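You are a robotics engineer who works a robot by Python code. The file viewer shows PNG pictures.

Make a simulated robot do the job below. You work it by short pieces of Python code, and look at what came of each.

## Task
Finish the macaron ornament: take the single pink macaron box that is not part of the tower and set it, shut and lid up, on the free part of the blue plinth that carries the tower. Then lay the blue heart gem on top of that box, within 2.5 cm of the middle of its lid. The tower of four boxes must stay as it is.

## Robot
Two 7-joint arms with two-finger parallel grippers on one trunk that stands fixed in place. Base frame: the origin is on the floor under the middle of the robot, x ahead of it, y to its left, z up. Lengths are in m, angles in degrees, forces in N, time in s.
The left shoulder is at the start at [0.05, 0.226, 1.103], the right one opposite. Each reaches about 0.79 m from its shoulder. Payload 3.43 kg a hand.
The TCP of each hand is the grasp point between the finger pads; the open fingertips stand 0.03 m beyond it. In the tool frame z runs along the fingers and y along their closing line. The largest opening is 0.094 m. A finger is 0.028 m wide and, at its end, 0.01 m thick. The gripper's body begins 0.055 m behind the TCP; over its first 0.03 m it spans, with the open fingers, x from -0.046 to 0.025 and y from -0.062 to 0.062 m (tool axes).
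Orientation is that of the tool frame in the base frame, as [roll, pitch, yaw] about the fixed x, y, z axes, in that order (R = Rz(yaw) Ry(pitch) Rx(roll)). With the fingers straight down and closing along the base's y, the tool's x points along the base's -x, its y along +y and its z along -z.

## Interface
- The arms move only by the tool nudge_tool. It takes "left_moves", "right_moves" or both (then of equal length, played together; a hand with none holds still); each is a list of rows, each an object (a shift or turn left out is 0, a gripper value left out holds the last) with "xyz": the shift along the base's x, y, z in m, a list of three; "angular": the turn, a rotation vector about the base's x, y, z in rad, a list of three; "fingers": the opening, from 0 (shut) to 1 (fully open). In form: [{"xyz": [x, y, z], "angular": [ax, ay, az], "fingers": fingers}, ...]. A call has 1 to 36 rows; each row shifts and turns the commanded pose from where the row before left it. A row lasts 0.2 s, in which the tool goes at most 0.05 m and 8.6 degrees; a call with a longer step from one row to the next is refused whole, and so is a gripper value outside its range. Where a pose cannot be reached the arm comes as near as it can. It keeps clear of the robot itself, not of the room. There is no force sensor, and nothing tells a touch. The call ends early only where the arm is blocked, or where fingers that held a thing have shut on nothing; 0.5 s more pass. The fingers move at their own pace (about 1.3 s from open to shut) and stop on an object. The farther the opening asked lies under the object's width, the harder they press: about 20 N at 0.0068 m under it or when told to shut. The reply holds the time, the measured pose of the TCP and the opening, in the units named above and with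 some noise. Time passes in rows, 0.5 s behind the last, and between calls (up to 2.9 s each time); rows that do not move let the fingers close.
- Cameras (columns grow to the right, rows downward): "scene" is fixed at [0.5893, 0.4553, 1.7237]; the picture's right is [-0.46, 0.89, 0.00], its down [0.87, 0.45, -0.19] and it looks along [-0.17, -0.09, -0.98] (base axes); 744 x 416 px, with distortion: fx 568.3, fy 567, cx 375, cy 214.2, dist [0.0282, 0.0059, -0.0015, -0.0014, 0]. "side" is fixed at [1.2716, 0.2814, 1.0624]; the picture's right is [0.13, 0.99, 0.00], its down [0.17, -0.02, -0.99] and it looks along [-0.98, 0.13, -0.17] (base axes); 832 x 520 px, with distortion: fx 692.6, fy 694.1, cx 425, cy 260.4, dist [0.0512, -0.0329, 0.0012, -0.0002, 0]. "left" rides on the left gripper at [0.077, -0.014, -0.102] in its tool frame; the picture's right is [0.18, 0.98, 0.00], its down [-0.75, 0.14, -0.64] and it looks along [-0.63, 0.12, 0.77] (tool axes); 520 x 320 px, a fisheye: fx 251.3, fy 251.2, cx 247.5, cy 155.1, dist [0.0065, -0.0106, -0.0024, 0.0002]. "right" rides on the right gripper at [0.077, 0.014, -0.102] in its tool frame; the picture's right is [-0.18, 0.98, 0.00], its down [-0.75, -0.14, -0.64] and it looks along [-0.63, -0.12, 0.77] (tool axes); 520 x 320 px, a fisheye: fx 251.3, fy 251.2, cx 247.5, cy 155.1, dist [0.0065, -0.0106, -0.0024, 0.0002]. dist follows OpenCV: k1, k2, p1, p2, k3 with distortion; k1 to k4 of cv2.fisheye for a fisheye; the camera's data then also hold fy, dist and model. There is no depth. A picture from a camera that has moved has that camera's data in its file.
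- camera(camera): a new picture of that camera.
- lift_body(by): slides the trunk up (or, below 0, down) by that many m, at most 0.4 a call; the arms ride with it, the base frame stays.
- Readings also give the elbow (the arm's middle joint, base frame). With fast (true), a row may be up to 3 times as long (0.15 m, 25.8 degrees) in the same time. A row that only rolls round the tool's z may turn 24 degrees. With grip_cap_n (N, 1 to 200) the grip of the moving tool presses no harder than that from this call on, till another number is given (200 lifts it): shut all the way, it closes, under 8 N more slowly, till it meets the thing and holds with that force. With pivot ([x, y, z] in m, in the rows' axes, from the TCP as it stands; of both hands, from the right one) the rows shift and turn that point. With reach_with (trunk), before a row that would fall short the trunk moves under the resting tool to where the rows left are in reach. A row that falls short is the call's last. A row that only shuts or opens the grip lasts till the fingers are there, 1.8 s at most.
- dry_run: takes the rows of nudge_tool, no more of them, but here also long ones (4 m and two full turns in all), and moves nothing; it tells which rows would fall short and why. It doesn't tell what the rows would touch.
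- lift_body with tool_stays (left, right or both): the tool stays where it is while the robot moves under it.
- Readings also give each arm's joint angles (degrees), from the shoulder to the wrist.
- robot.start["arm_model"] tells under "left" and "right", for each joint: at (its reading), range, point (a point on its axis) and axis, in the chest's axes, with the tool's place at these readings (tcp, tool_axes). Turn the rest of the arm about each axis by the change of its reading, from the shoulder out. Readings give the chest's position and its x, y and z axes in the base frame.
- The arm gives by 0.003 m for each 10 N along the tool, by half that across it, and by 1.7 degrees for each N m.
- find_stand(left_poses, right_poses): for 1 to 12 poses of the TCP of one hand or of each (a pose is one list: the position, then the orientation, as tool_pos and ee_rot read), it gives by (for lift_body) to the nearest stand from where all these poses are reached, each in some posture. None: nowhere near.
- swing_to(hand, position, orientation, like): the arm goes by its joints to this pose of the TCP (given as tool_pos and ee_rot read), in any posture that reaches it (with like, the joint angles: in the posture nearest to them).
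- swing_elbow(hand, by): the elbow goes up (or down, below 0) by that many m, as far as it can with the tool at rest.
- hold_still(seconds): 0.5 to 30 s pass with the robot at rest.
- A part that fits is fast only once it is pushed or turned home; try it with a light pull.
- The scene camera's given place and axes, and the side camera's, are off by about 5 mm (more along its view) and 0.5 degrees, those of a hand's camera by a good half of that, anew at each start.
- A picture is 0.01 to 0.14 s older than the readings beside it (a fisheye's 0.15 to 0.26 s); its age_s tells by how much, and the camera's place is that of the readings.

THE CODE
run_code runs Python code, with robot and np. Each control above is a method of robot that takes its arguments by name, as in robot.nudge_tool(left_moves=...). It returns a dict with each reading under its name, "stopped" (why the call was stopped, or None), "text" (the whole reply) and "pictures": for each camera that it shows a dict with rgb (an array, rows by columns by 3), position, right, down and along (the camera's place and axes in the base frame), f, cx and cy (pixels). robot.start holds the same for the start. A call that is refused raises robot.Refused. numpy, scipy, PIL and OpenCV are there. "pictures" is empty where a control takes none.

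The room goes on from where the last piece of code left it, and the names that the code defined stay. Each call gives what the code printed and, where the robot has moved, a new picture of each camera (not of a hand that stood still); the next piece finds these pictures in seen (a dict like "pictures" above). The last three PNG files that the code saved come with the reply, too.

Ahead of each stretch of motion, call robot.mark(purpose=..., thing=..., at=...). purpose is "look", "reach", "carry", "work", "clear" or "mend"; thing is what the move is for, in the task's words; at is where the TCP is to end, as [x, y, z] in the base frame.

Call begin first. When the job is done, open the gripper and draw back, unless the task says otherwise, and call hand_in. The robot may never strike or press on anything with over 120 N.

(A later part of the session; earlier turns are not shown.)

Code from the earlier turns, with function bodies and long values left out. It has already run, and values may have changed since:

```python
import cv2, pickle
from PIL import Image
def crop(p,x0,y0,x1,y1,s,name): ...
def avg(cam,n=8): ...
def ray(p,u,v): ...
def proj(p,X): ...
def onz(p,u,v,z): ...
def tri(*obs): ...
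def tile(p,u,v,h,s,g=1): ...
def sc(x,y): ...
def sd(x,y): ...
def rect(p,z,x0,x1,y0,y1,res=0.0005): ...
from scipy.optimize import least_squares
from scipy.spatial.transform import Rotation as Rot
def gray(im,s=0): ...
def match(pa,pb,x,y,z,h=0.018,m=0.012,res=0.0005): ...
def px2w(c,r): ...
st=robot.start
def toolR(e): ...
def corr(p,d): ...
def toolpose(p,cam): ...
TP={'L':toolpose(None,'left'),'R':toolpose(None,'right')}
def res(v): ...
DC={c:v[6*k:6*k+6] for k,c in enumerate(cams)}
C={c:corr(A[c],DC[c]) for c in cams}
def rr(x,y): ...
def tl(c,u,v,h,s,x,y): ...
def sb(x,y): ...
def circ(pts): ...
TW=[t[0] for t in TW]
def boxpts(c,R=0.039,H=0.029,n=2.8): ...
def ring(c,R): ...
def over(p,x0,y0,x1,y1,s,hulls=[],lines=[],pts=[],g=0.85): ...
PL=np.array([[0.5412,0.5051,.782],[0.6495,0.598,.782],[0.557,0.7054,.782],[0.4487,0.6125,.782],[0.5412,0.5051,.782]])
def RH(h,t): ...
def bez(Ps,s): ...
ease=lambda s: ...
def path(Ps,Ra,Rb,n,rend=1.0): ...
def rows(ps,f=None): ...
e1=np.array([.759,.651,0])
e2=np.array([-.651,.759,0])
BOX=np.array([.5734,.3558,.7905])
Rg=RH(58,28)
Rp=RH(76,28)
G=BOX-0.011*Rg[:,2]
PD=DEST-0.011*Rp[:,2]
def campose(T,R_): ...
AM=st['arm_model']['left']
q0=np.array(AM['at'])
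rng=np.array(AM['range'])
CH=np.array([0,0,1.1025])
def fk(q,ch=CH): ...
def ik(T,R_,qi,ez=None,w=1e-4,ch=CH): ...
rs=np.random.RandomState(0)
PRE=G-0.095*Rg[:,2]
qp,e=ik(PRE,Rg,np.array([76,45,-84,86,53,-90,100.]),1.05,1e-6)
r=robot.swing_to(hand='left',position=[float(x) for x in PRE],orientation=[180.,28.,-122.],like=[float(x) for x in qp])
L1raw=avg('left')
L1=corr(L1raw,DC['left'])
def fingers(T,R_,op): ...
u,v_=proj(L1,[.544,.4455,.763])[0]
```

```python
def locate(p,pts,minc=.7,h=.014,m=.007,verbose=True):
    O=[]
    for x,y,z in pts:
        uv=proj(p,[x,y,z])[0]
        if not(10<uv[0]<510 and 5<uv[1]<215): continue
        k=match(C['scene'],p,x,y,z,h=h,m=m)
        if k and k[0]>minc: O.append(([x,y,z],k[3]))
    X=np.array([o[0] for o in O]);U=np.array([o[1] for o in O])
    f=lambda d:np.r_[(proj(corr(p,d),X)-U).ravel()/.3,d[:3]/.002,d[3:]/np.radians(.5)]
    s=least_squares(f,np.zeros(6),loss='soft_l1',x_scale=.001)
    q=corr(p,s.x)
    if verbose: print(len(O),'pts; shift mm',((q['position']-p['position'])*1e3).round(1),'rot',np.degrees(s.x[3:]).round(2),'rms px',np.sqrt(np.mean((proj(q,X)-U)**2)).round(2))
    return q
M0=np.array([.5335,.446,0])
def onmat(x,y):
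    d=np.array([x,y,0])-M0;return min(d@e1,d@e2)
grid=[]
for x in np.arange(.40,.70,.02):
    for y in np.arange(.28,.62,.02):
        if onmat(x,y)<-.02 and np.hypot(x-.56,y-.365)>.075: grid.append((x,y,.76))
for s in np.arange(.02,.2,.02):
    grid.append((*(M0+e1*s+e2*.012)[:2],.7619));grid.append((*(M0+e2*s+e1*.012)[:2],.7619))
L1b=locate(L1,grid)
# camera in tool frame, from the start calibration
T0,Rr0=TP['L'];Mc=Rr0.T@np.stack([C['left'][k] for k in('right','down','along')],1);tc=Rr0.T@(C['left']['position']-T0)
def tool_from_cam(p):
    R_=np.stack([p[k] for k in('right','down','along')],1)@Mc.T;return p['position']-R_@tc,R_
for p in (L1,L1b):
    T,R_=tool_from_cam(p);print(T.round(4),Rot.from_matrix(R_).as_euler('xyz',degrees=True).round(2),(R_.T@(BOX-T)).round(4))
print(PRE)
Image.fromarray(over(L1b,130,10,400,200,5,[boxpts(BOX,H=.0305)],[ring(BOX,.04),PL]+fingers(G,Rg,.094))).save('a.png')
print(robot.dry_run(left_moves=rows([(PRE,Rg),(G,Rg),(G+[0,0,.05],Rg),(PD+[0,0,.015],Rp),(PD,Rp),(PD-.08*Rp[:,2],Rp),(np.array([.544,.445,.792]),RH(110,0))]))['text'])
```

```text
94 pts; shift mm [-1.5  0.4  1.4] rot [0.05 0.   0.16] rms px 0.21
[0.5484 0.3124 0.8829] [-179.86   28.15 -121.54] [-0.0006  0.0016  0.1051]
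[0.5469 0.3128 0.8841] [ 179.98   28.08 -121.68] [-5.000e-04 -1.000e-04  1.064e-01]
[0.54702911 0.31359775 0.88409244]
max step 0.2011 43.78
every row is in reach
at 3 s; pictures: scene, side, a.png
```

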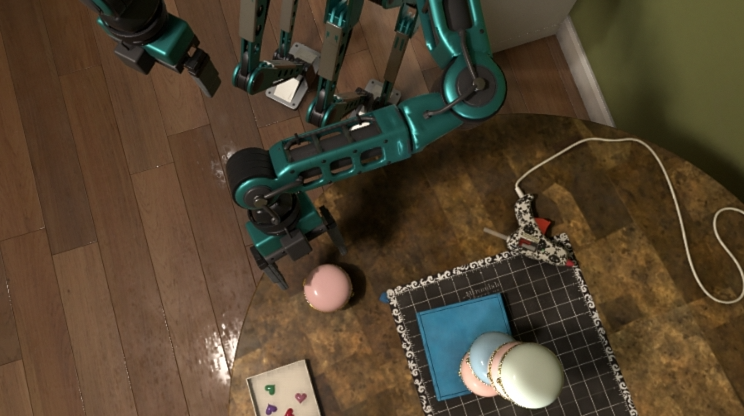

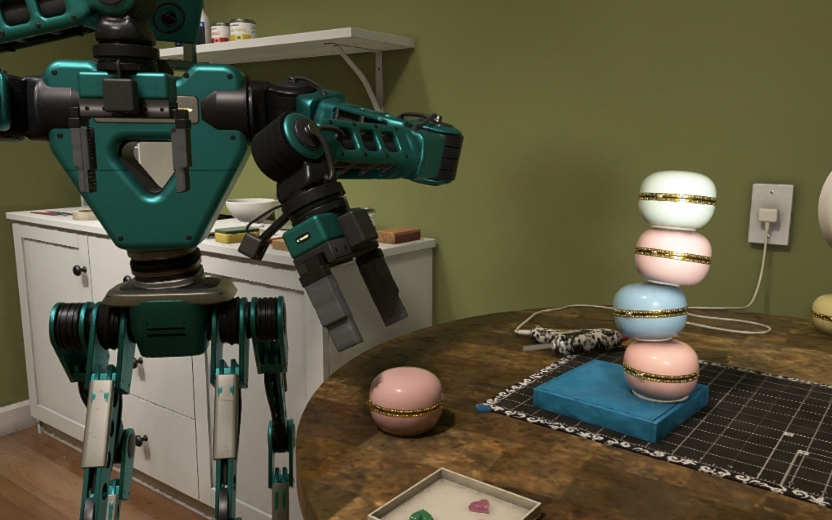

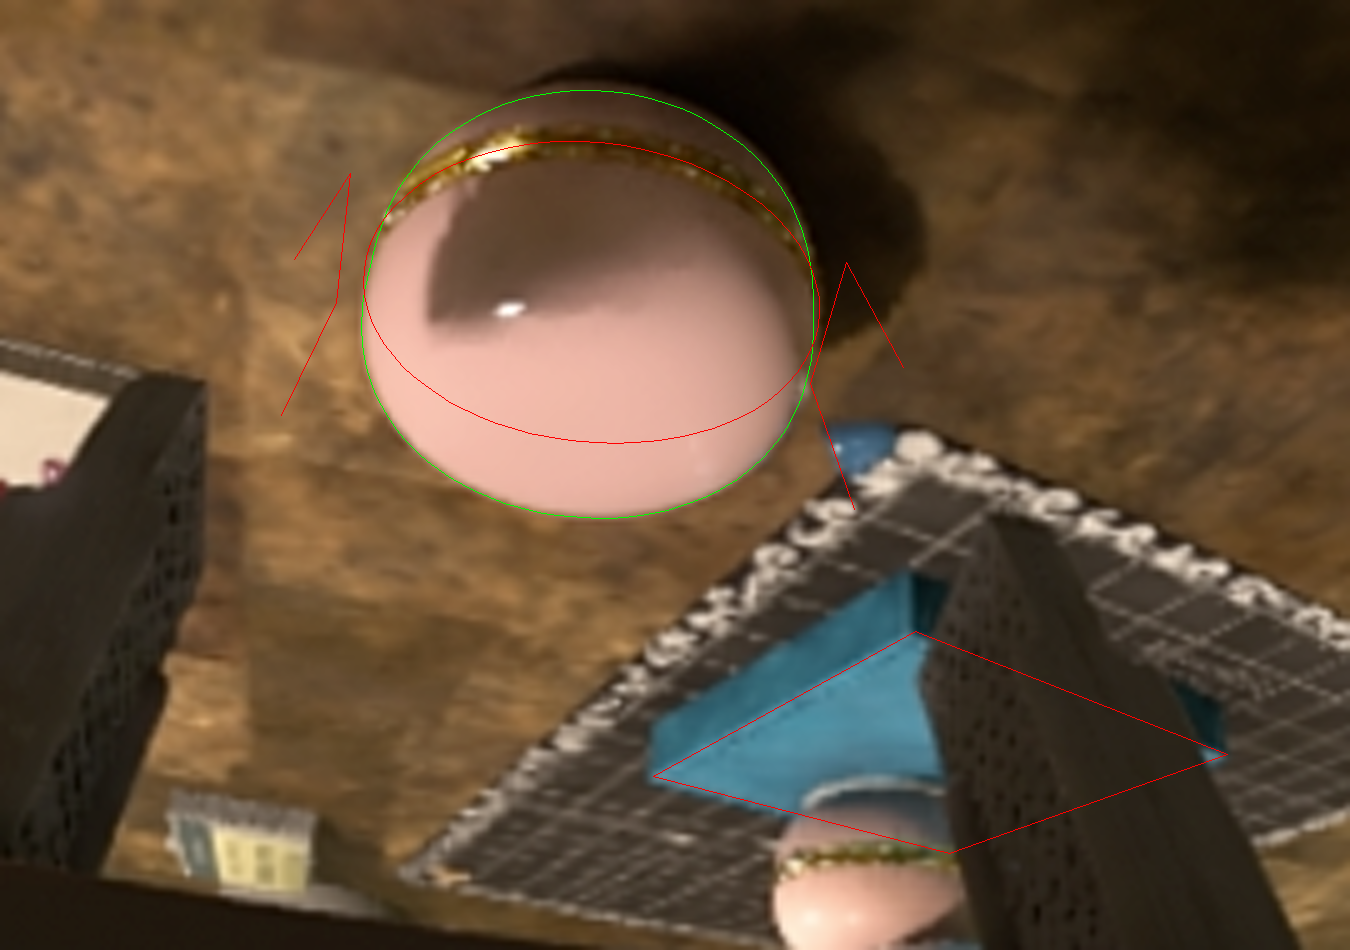

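```python
robot.mark(purpose='reach',thing='single pink macaron box',at=[float(x) for x in G])
mv=rows(path([PRE,G],Rg,Rg,7))+[{'xyz':[0,0,0]},{'fingers':0.0}]
r=robot.nudge_tool(left_moves=mv,grip_cap_n=15)
print(r['text'])
D2=corr(avg('side',4),DC['side'])
Image.fromarray(over(D2,300,290,520,460,6,[boxpts(BOX,H=.0305)],fingers(G,Rg,r['left_opening']))).save('a.png')
```

```text
max step 0.0211 0.0
t: 5.9
left_tool_pos: [0.5704, 0.3515, 0.8005]
left_ee_rot: [179.9, 28.0, -121.9]
left_opening: 0.0778
left_joint angles: [66.2, 42.5, -76.8, 76.1, 45.7, -84.0, 94.1]
left_elbow: [0.2677, 0.4177, 1.0128]
right_tool_pos: [0.4074, 0.056, 1.0274]
right_ee_rot: [180.0, -0.1, 180.0]
right_opening: 0.0941
right_joint angles: [97.8, 3.6, -78.0, 84.9, -83.1, 103.1, -97.0]
right_elbow: [0.3519, -0.2251, 1.1498]
left joints allow a turn about the tool's z of: [280.0, -140.0]
trunk travel left (down, up): [-0.13, 0.136]
chest position: [-0.0001, -0.001, 1.1023]
chest axes: [[1.0, 0.0, 0.0], [0.0, 1.0, 0.0], [0.0, 0.0, 1.0]]
at 6 s; pictures: scene, left, side, a.png
```

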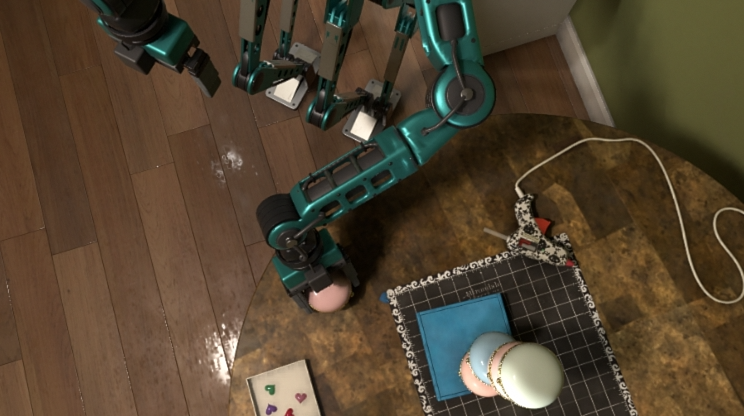

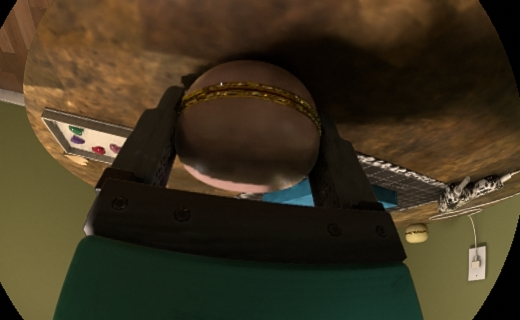

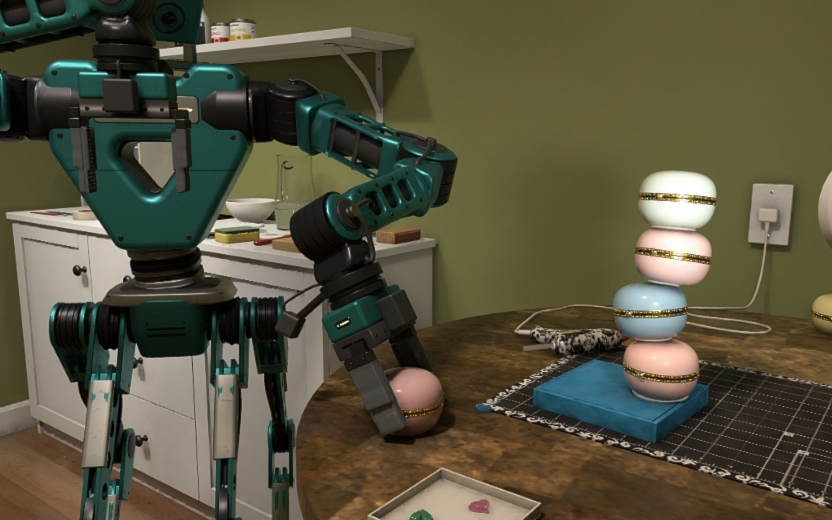

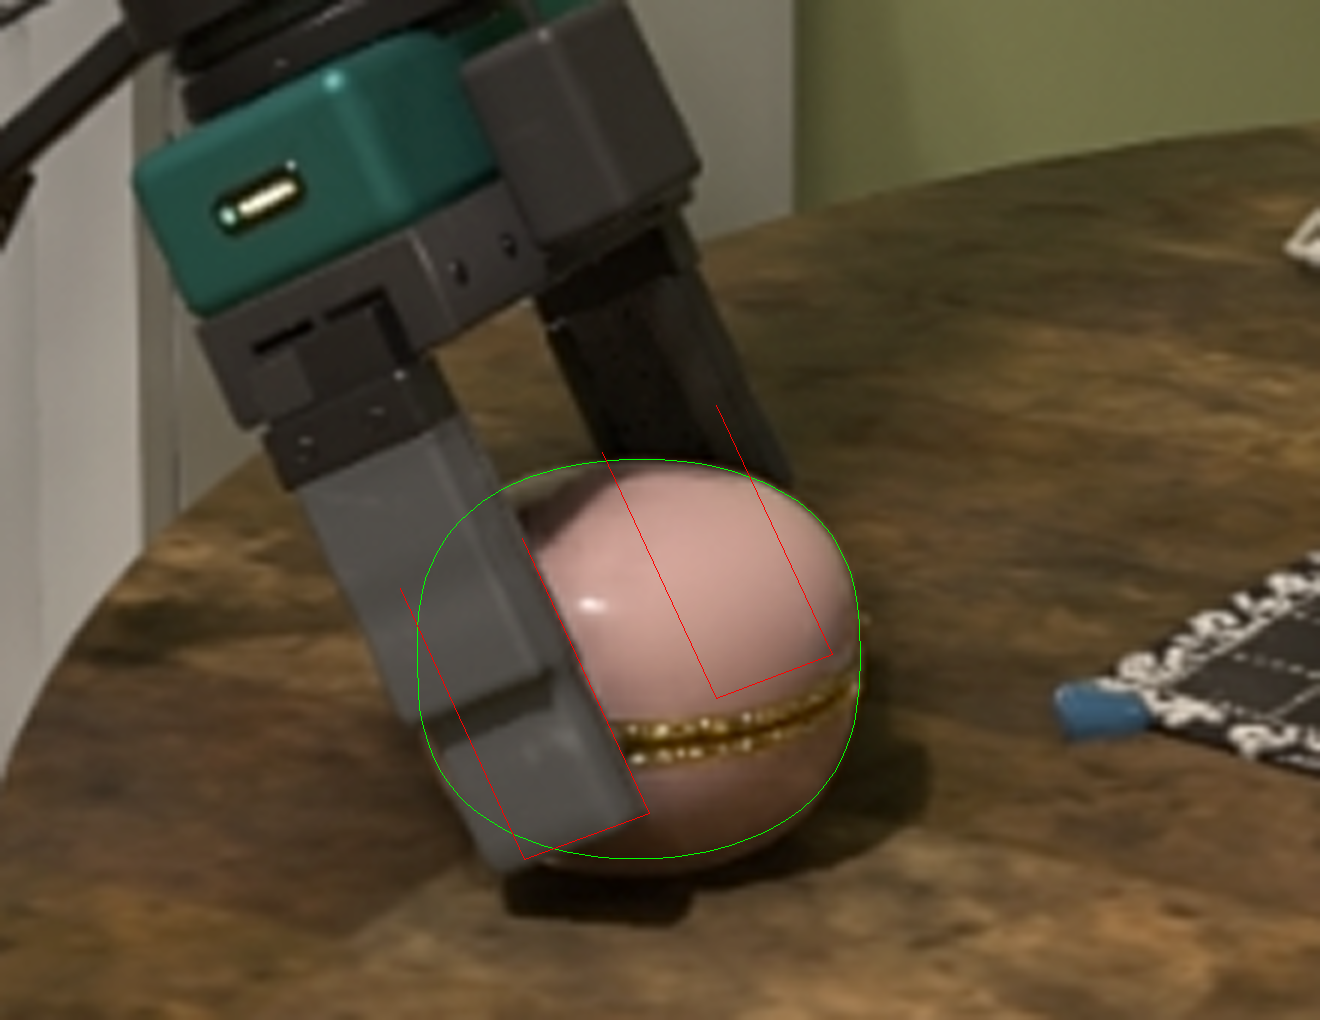

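```python
from scipy.spatial import cKDTree
Lg=avg('left',4)
tree=cKDTree(np.vstack([boxpts(c,.0405,.0315) for c in TW]))
def cub(x,y,z,d=.004):
    g=np.meshgrid(*[np.linspace(a,b,max(2,int((b-a)/d)+1)) for a,b in(x,y,z)]);return np.stack([k.ravel() for k in g],1)
def handpts(op):
    return np.vstack([cub((-.046,.025),(-.062,.062),(-.11,-.055)),cub((-.05,.05),(-.05,.05),(-.24,-.11),.008),cub((-.016,.016),(op/2,op/2+.016),(-.055,.03)),cub((-.016,.016),(-op/2-.016,-op/2),(-.055,.03))])
HOV=PD+[0,-.003,.008]
p2=path([G,G+[0,0,.07],HOV+[.004,-.03,.035],HOV],Rg,Rp,13,.9)
ok=True
for T,R_ in p2+[(PD,Rp)]:
    b=T+.011*R_[:,2]
    db=tree.query(boxpts(b,.04,.0305))[0].min();dh=tree.query(handpts(.094)@R_.T+T)[0].min()
    print(b.round(3),'bottom',round(b[2]-.0305,4),'tower gap box/hand',round(db,4),round(dh,4));ok&=db>.006 and dh>.012
if ok:
    robot.mark(purpose='carry',thing='single pink macaron box',at=[float(x) for x in PD])
    r=robot.nudge_tool(left_moves=rows(p2));print(r['text'])
    b=HOV+.011*Rp[:,2]
    D2=corr(avg('side',4),DC['side']);S2=corr(avg('scene',4),DC['scene']);L2=avg('left',4)
    Image.fromarray(over(D2,490,270,730,450,6,[boxpts(b,H=.0305)],[ring(b,.04),PL])).save('a.png')
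    Image.fromarray(over(S2,360,250,580,416,6,[boxpts(b,H=.0305)],[PL])).save('b.png')
    Image.fromarray(np.hstack([tile(Lg,250,130,90,4,.6),tile(L2,250,130,90,4,.6)])).save('c.png')
```

```text
[0.573 0.356 0.79 ] bottom 0.76 tower gap box/hand 0.2041 0.1957
[0.573 0.356 0.794] bottom 0.7633 tower gap box/hand 0.2039 0.1955
[0.573 0.358 0.803] bottom 0.7729 tower gap box/hand 0.2017 0.1937
[0.572 0.366 0.817] bottom 0.7863 tower gap box/hand 0.1914 0.1853
[0.569 0.382 0.829] bottom 0.7989 tower gap box/hand 0.1733 0.1686
[0.566 0.404 0.838] bottom 0.808 tower gap box/hand 0.1497 0.1475
[0.562 0.43  0.844] bottom 0.8132 tower gap box/hand 0.1231 0.1246
[0.558 0.458 0.845] bottom 0.8149 tower gap box/hand 0.0956 0.1024
[0.554 0.484 0.844] bottom 0.8137 tower gap box/hand 0.0694 0.0818
[0.551 0.508 0.841] bottom 0.8101 tower gap box/hand 0.0464 0.0646
[0.548 0.528 0.835] bottom 0.8045 tower gap box/hand 0.029 0.0538
[0.546 0.542 0.829] bottom 0.7981 tower gap box/hand 0.0187 0.046
[0.545 0.55  0.823] bottom 0.7924 tower gap box/hand 0.0141 0.0369
[0.544 0.552 0.82 ] bottom 0.79 tower gap box/hand 0.0118 0.0341
[0.544 0.555 0.812] bottom 0.782 tower gap box/hand 0.009 0.0289
max step 0.0276 2.4
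t: 8.5
left_tool_pos: [0.5506, 0.4847, 0.8528]
left_ee_rot: [180.0, 27.9, -107.9]
left_opening: 0.0451
left_joint angles: [70.7, 53.7, -74.4, 70.5, 51.3, -85.5, 89.9]
left_elbow: [0.2344, 0.4599, 1.0465]
right_tool_pos: [0.4074, 0.0559, 1.0274]
right_ee_rot: [180.0, -0.1, 180.0]
right_opening: 0.0941
right_joint angles: [97.9, 3.6, -77.9, 84.9, -83.1, 103.1, -97.1]
right_elbow: [0.3519, -0.2251, 1.1498]
left joints allow a turn about the tool's z of: [270.0, -90.0]
trunk travel left (down, up): [-0.13, 0.137]
chest position: [-0.0001, -0.001, 1.102]
chest axes: [[1.0, 0.0, 0.0], [0.0, 1.0, 0.0], [0.0, 0.0, 1.0]]
stopped in row 9 (left hand): the held thing left the tool; the commanded pose is now the measured one
at 9 s; pictures: scene, left, side, a.png, b.png, c.png
```

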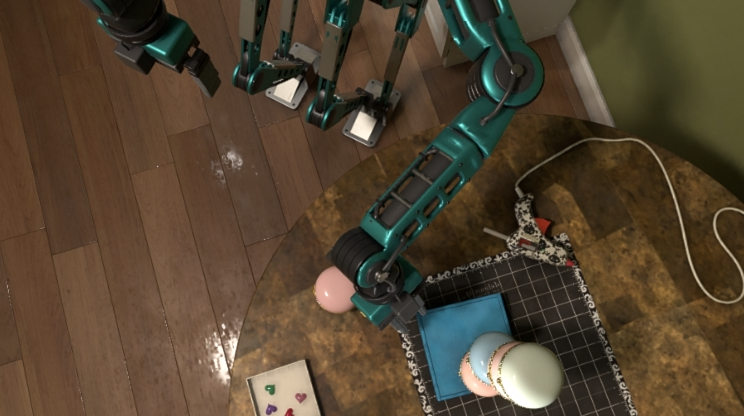

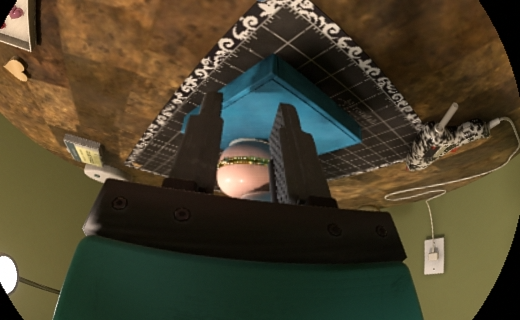

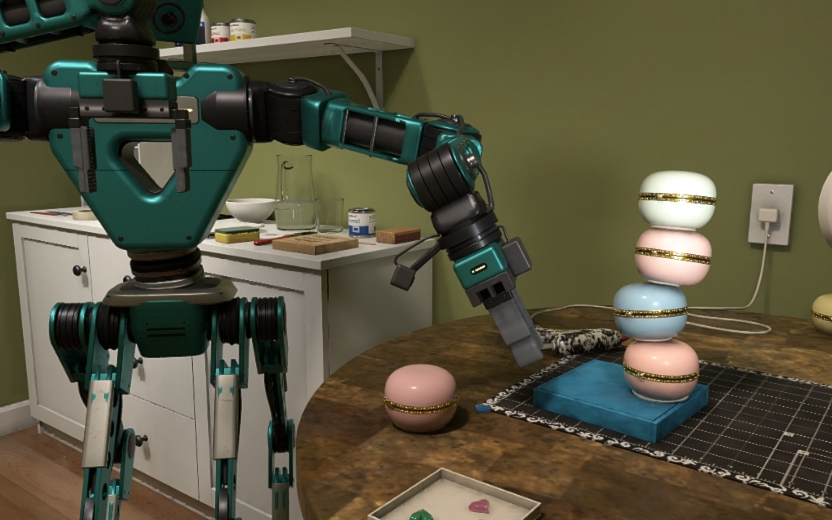

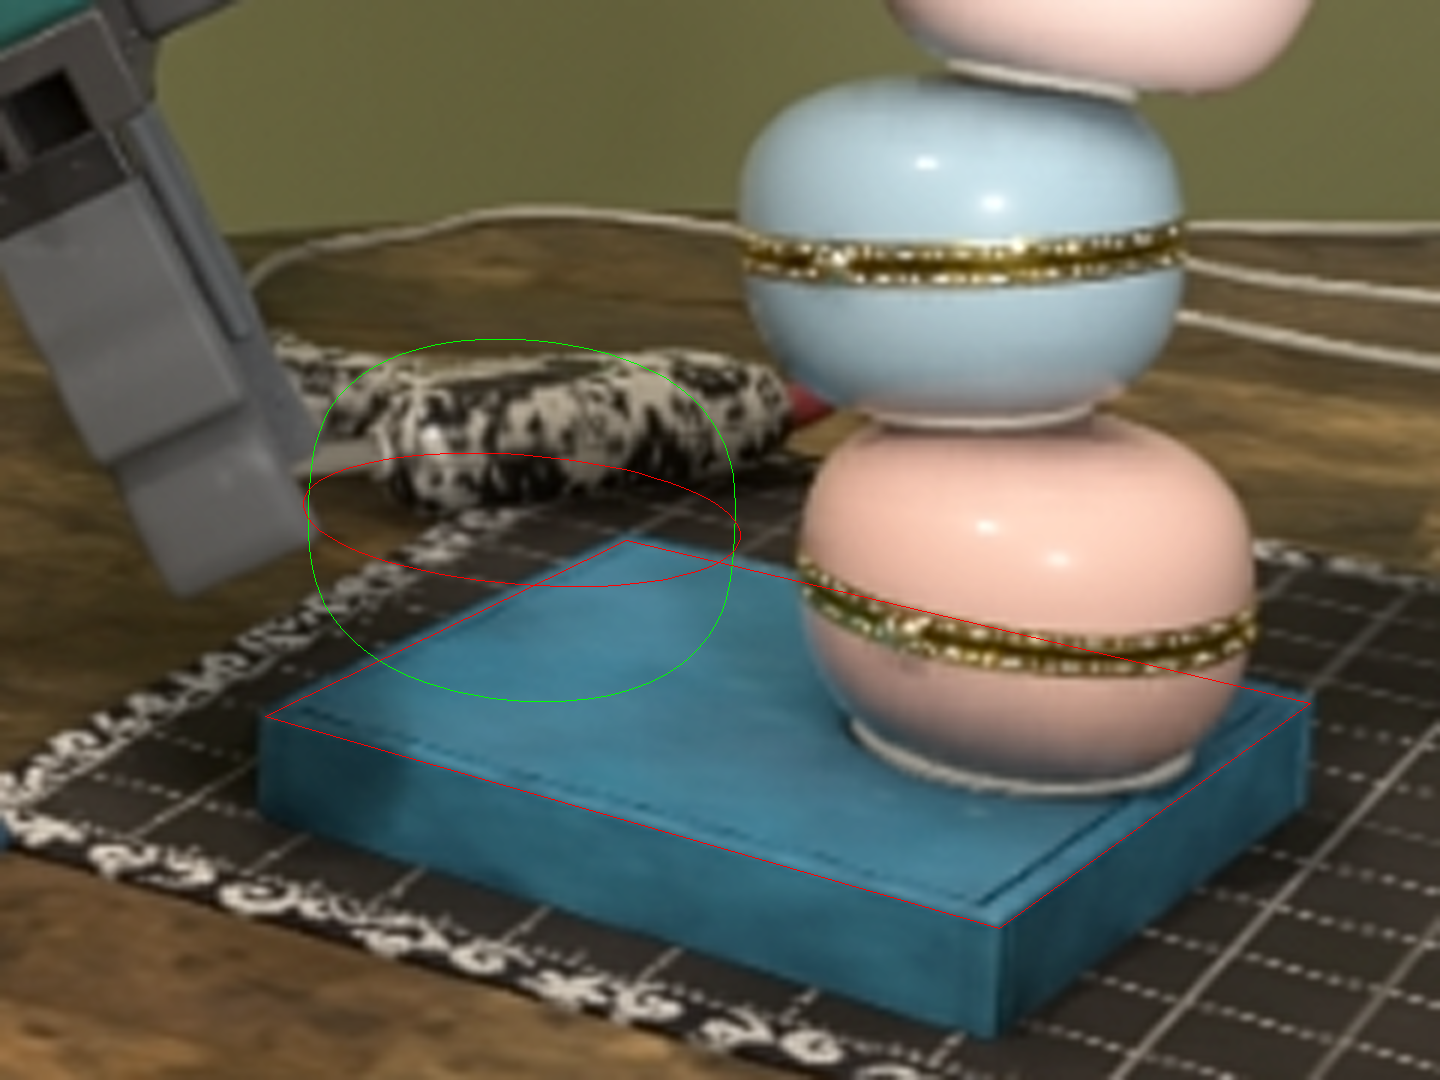

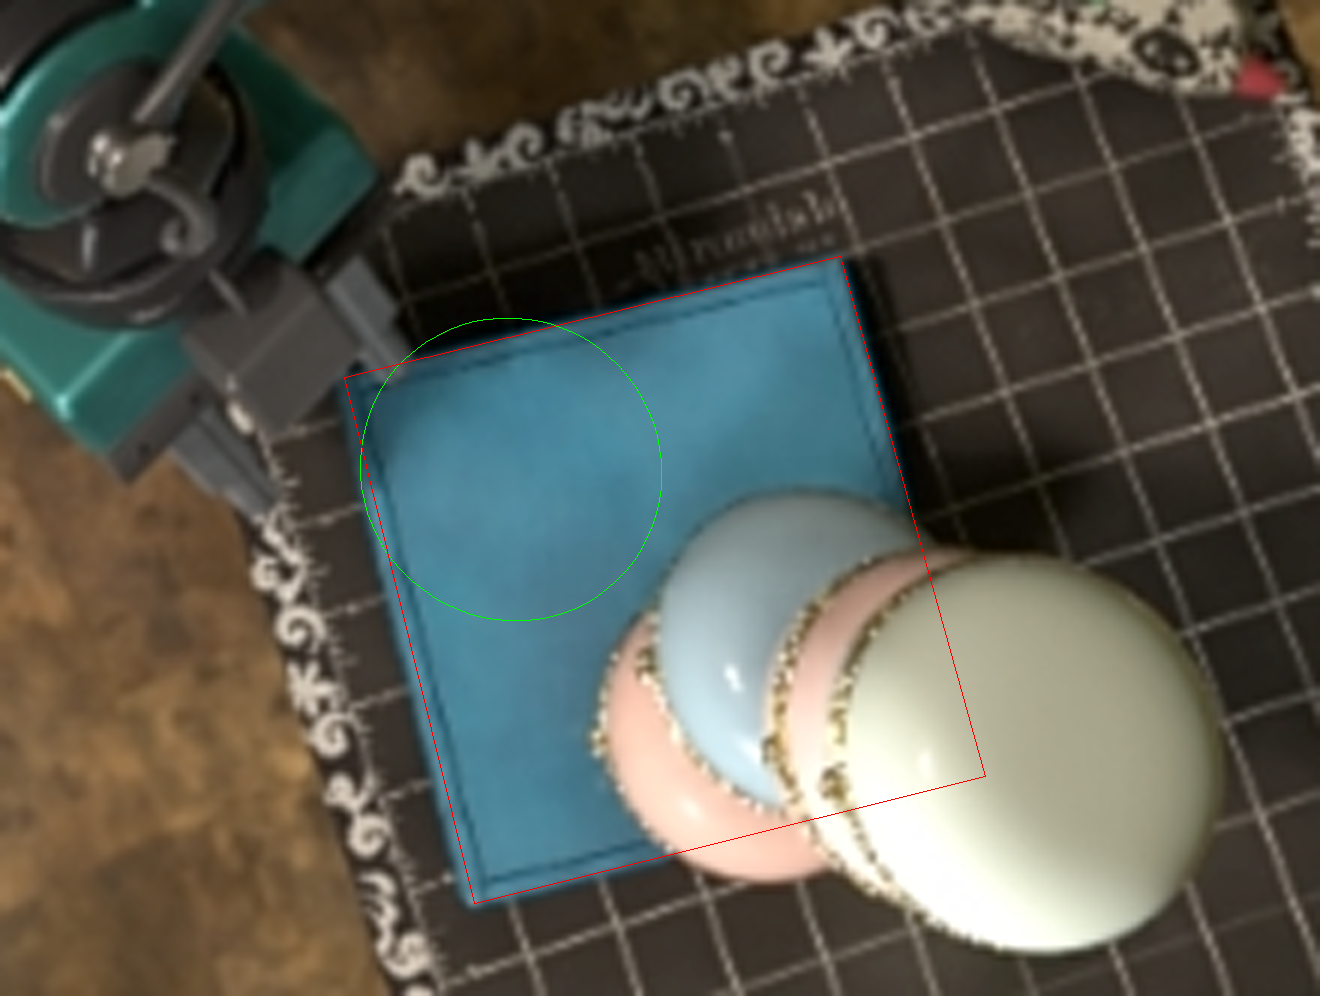

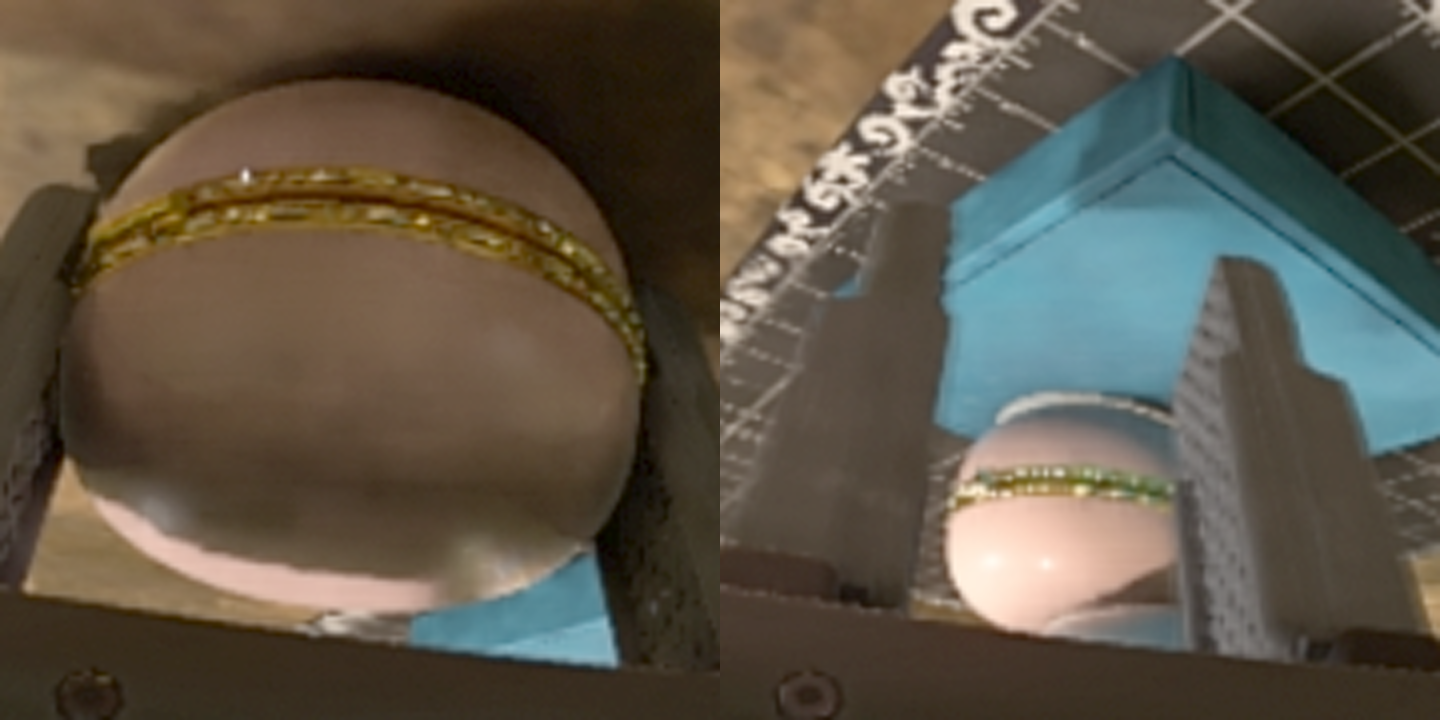

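```python
S2=corr(avg('scene',8),DC['scene']);D2=corr(avg('side',8),DC['side']);R2=dict(C['right']);R2['rgb']=avg('right',8)['rgb']
B2=tri((S2,338.3,289.5),(D2,421,398.5));print(B2)
B2=np.r_[B2[0][:2],.7905]
Image.fromarray(np.hstack([over(S2,300,250,380,330,9,[boxpts(B2,H=.0305)],[ring(B2,.04)]),over(R2,390,70,470,150,9,[boxpts(B2,H=.0305)],[ring(B2,.04)])])).save('a.png')
Image.fromarray(np.hstack([over(C['side'],361,356,451,446,9),over(D2,376,353,466,443,9,[boxpts(B2,H=.0305)],[ring(B2,.04)])])).save('b.png')
crop(dict(rgb=(255*(Lg['rgb']/255.)**.5).astype(np.uint8)),140,50,370,210,7,'c.png')
```

```text
(array([0.5677, 0.3725, 0.7874]), [0.0001, 0.0001])
at 10 s; pictures: a.png, b.png, c.png
```

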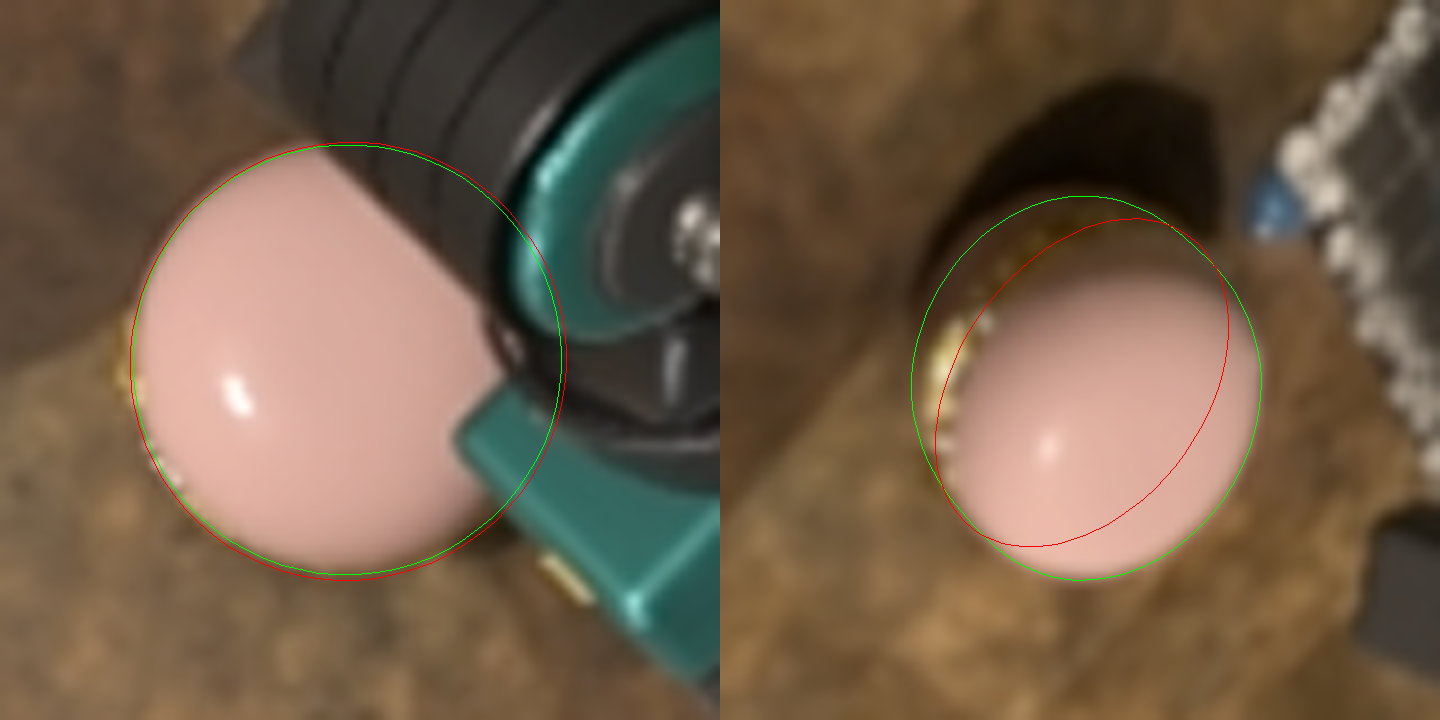

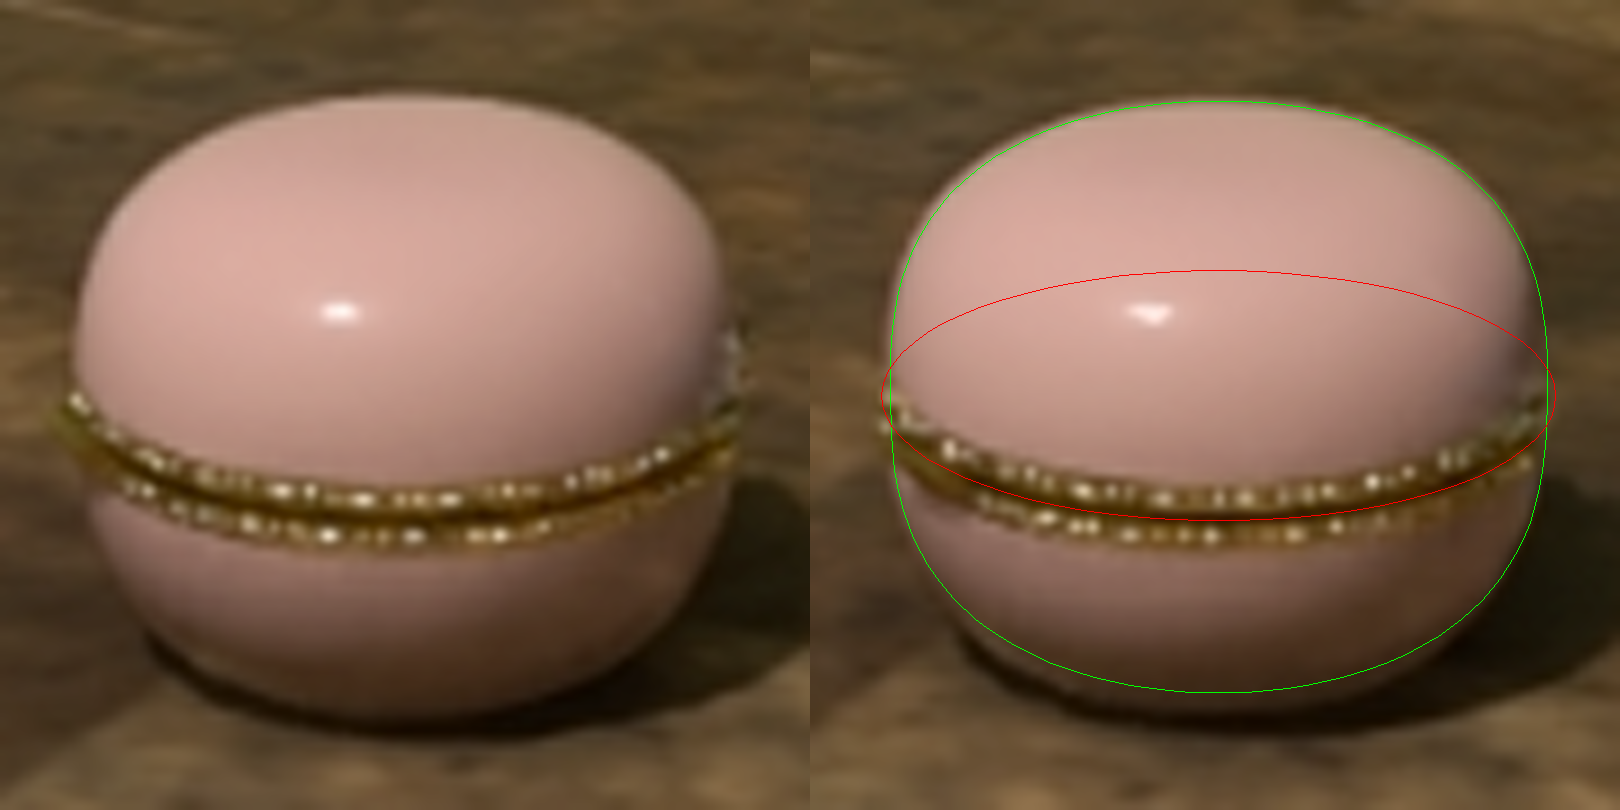

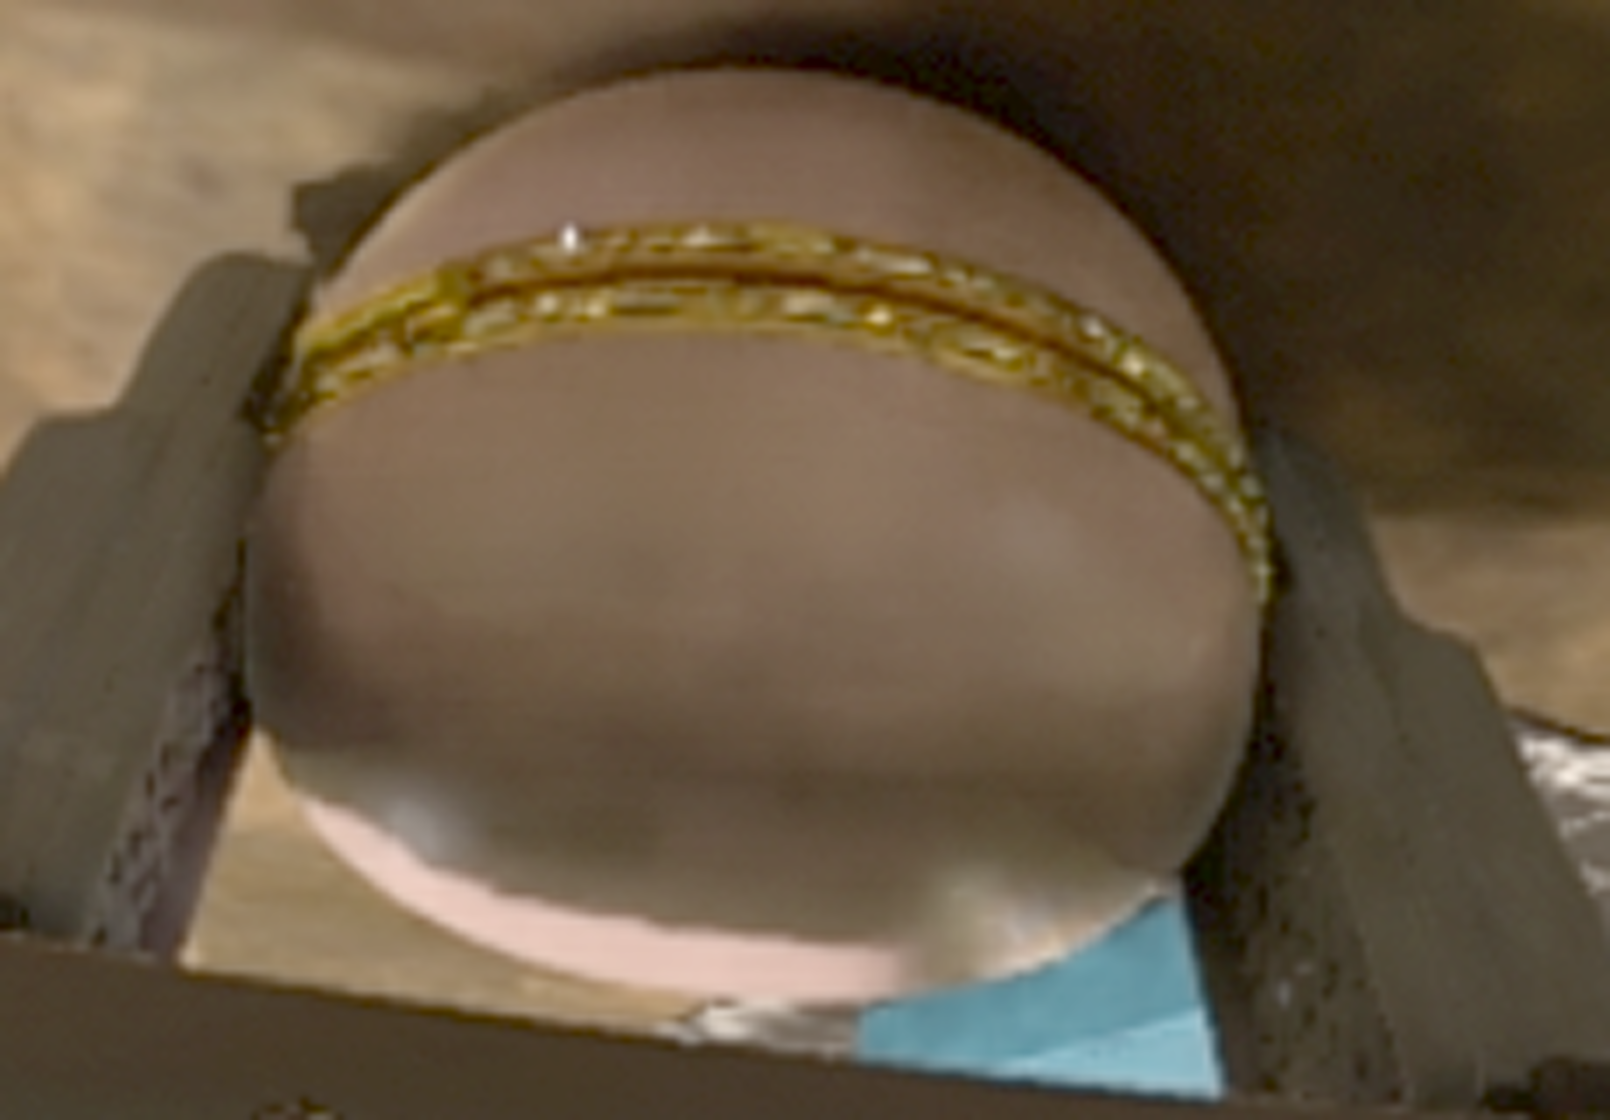

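```python
L2=avg('left',12)
# hand camera expressed in the tool frame
def toolcam(rgb):
    p=dict(C['left']);p['position']=tc;p['right'],p['down'],p['along']=Mc.T;p['rgb']=rgb;return p
def planex(p,x,ys,zs,res=.0001):
    Y,Z=np.meshgrid(np.arange(*ys,res),np.arange(*zs,res))
    uv=proj(p,np.stack([np.full(Y.size,x),Y.ravel(),Z.ravel()],1)).reshape(*Y.shape,2).astype(np.float32)
    return cv2.remap((255*(p['rgb']/255.)**.5).astype(np.uint8),uv[...,0],uv[...,1],cv2.INTER_CUBIC)
im=planex(toolcam(L2['rgb']),.0132,(-.05,.05),(-.03,.04))
for y in(-.02255,.02255): cv2.line(im,(int((y+.05)/1e-4),0),(int((y+.05)/1e-4),700),(255,0,0),1)
for z in(0,.03): cv2.line(im,(0,int((z+.03)/1e-4)),(1000,int((z+.03)/1e-4)),(255,0,0),1)
Image.fromarray(im).save('a.png')
def totool(p,T,R_):
    q=dict(p);q['position']=R_.T@(p['position']-T)
    for k in('right','down','along'): q[k]=R_.T@p[k]
    return q
ims=[]
for h in 'LR':
    im=planex(totool(C['side'],*TP[h]),-.0132,(-.07,.07),(-.03,.04))
    for y in(-.047,.047): cv2.line(im,(int((y+.07)/1e-4),0),(int((y+.07)/1e-4),700),(255,0,0),1)
    for z in(0,.03): cv2.line(im,(0,int((z+.03)/1e-4)),(1400,int((z+.03)/1e-4)),(255,0,0),1)
    ims.append(im)
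Image.fromarray(np.vstack(ims)).save('b.png')
crop(dict(rgb=(255*(L2['rgb']/255.)**.5).astype(np.uint8)),160,80,340,210,8,'c.png')
```

```text
at 10 s; pictures: a.png, b.png, c.png
```

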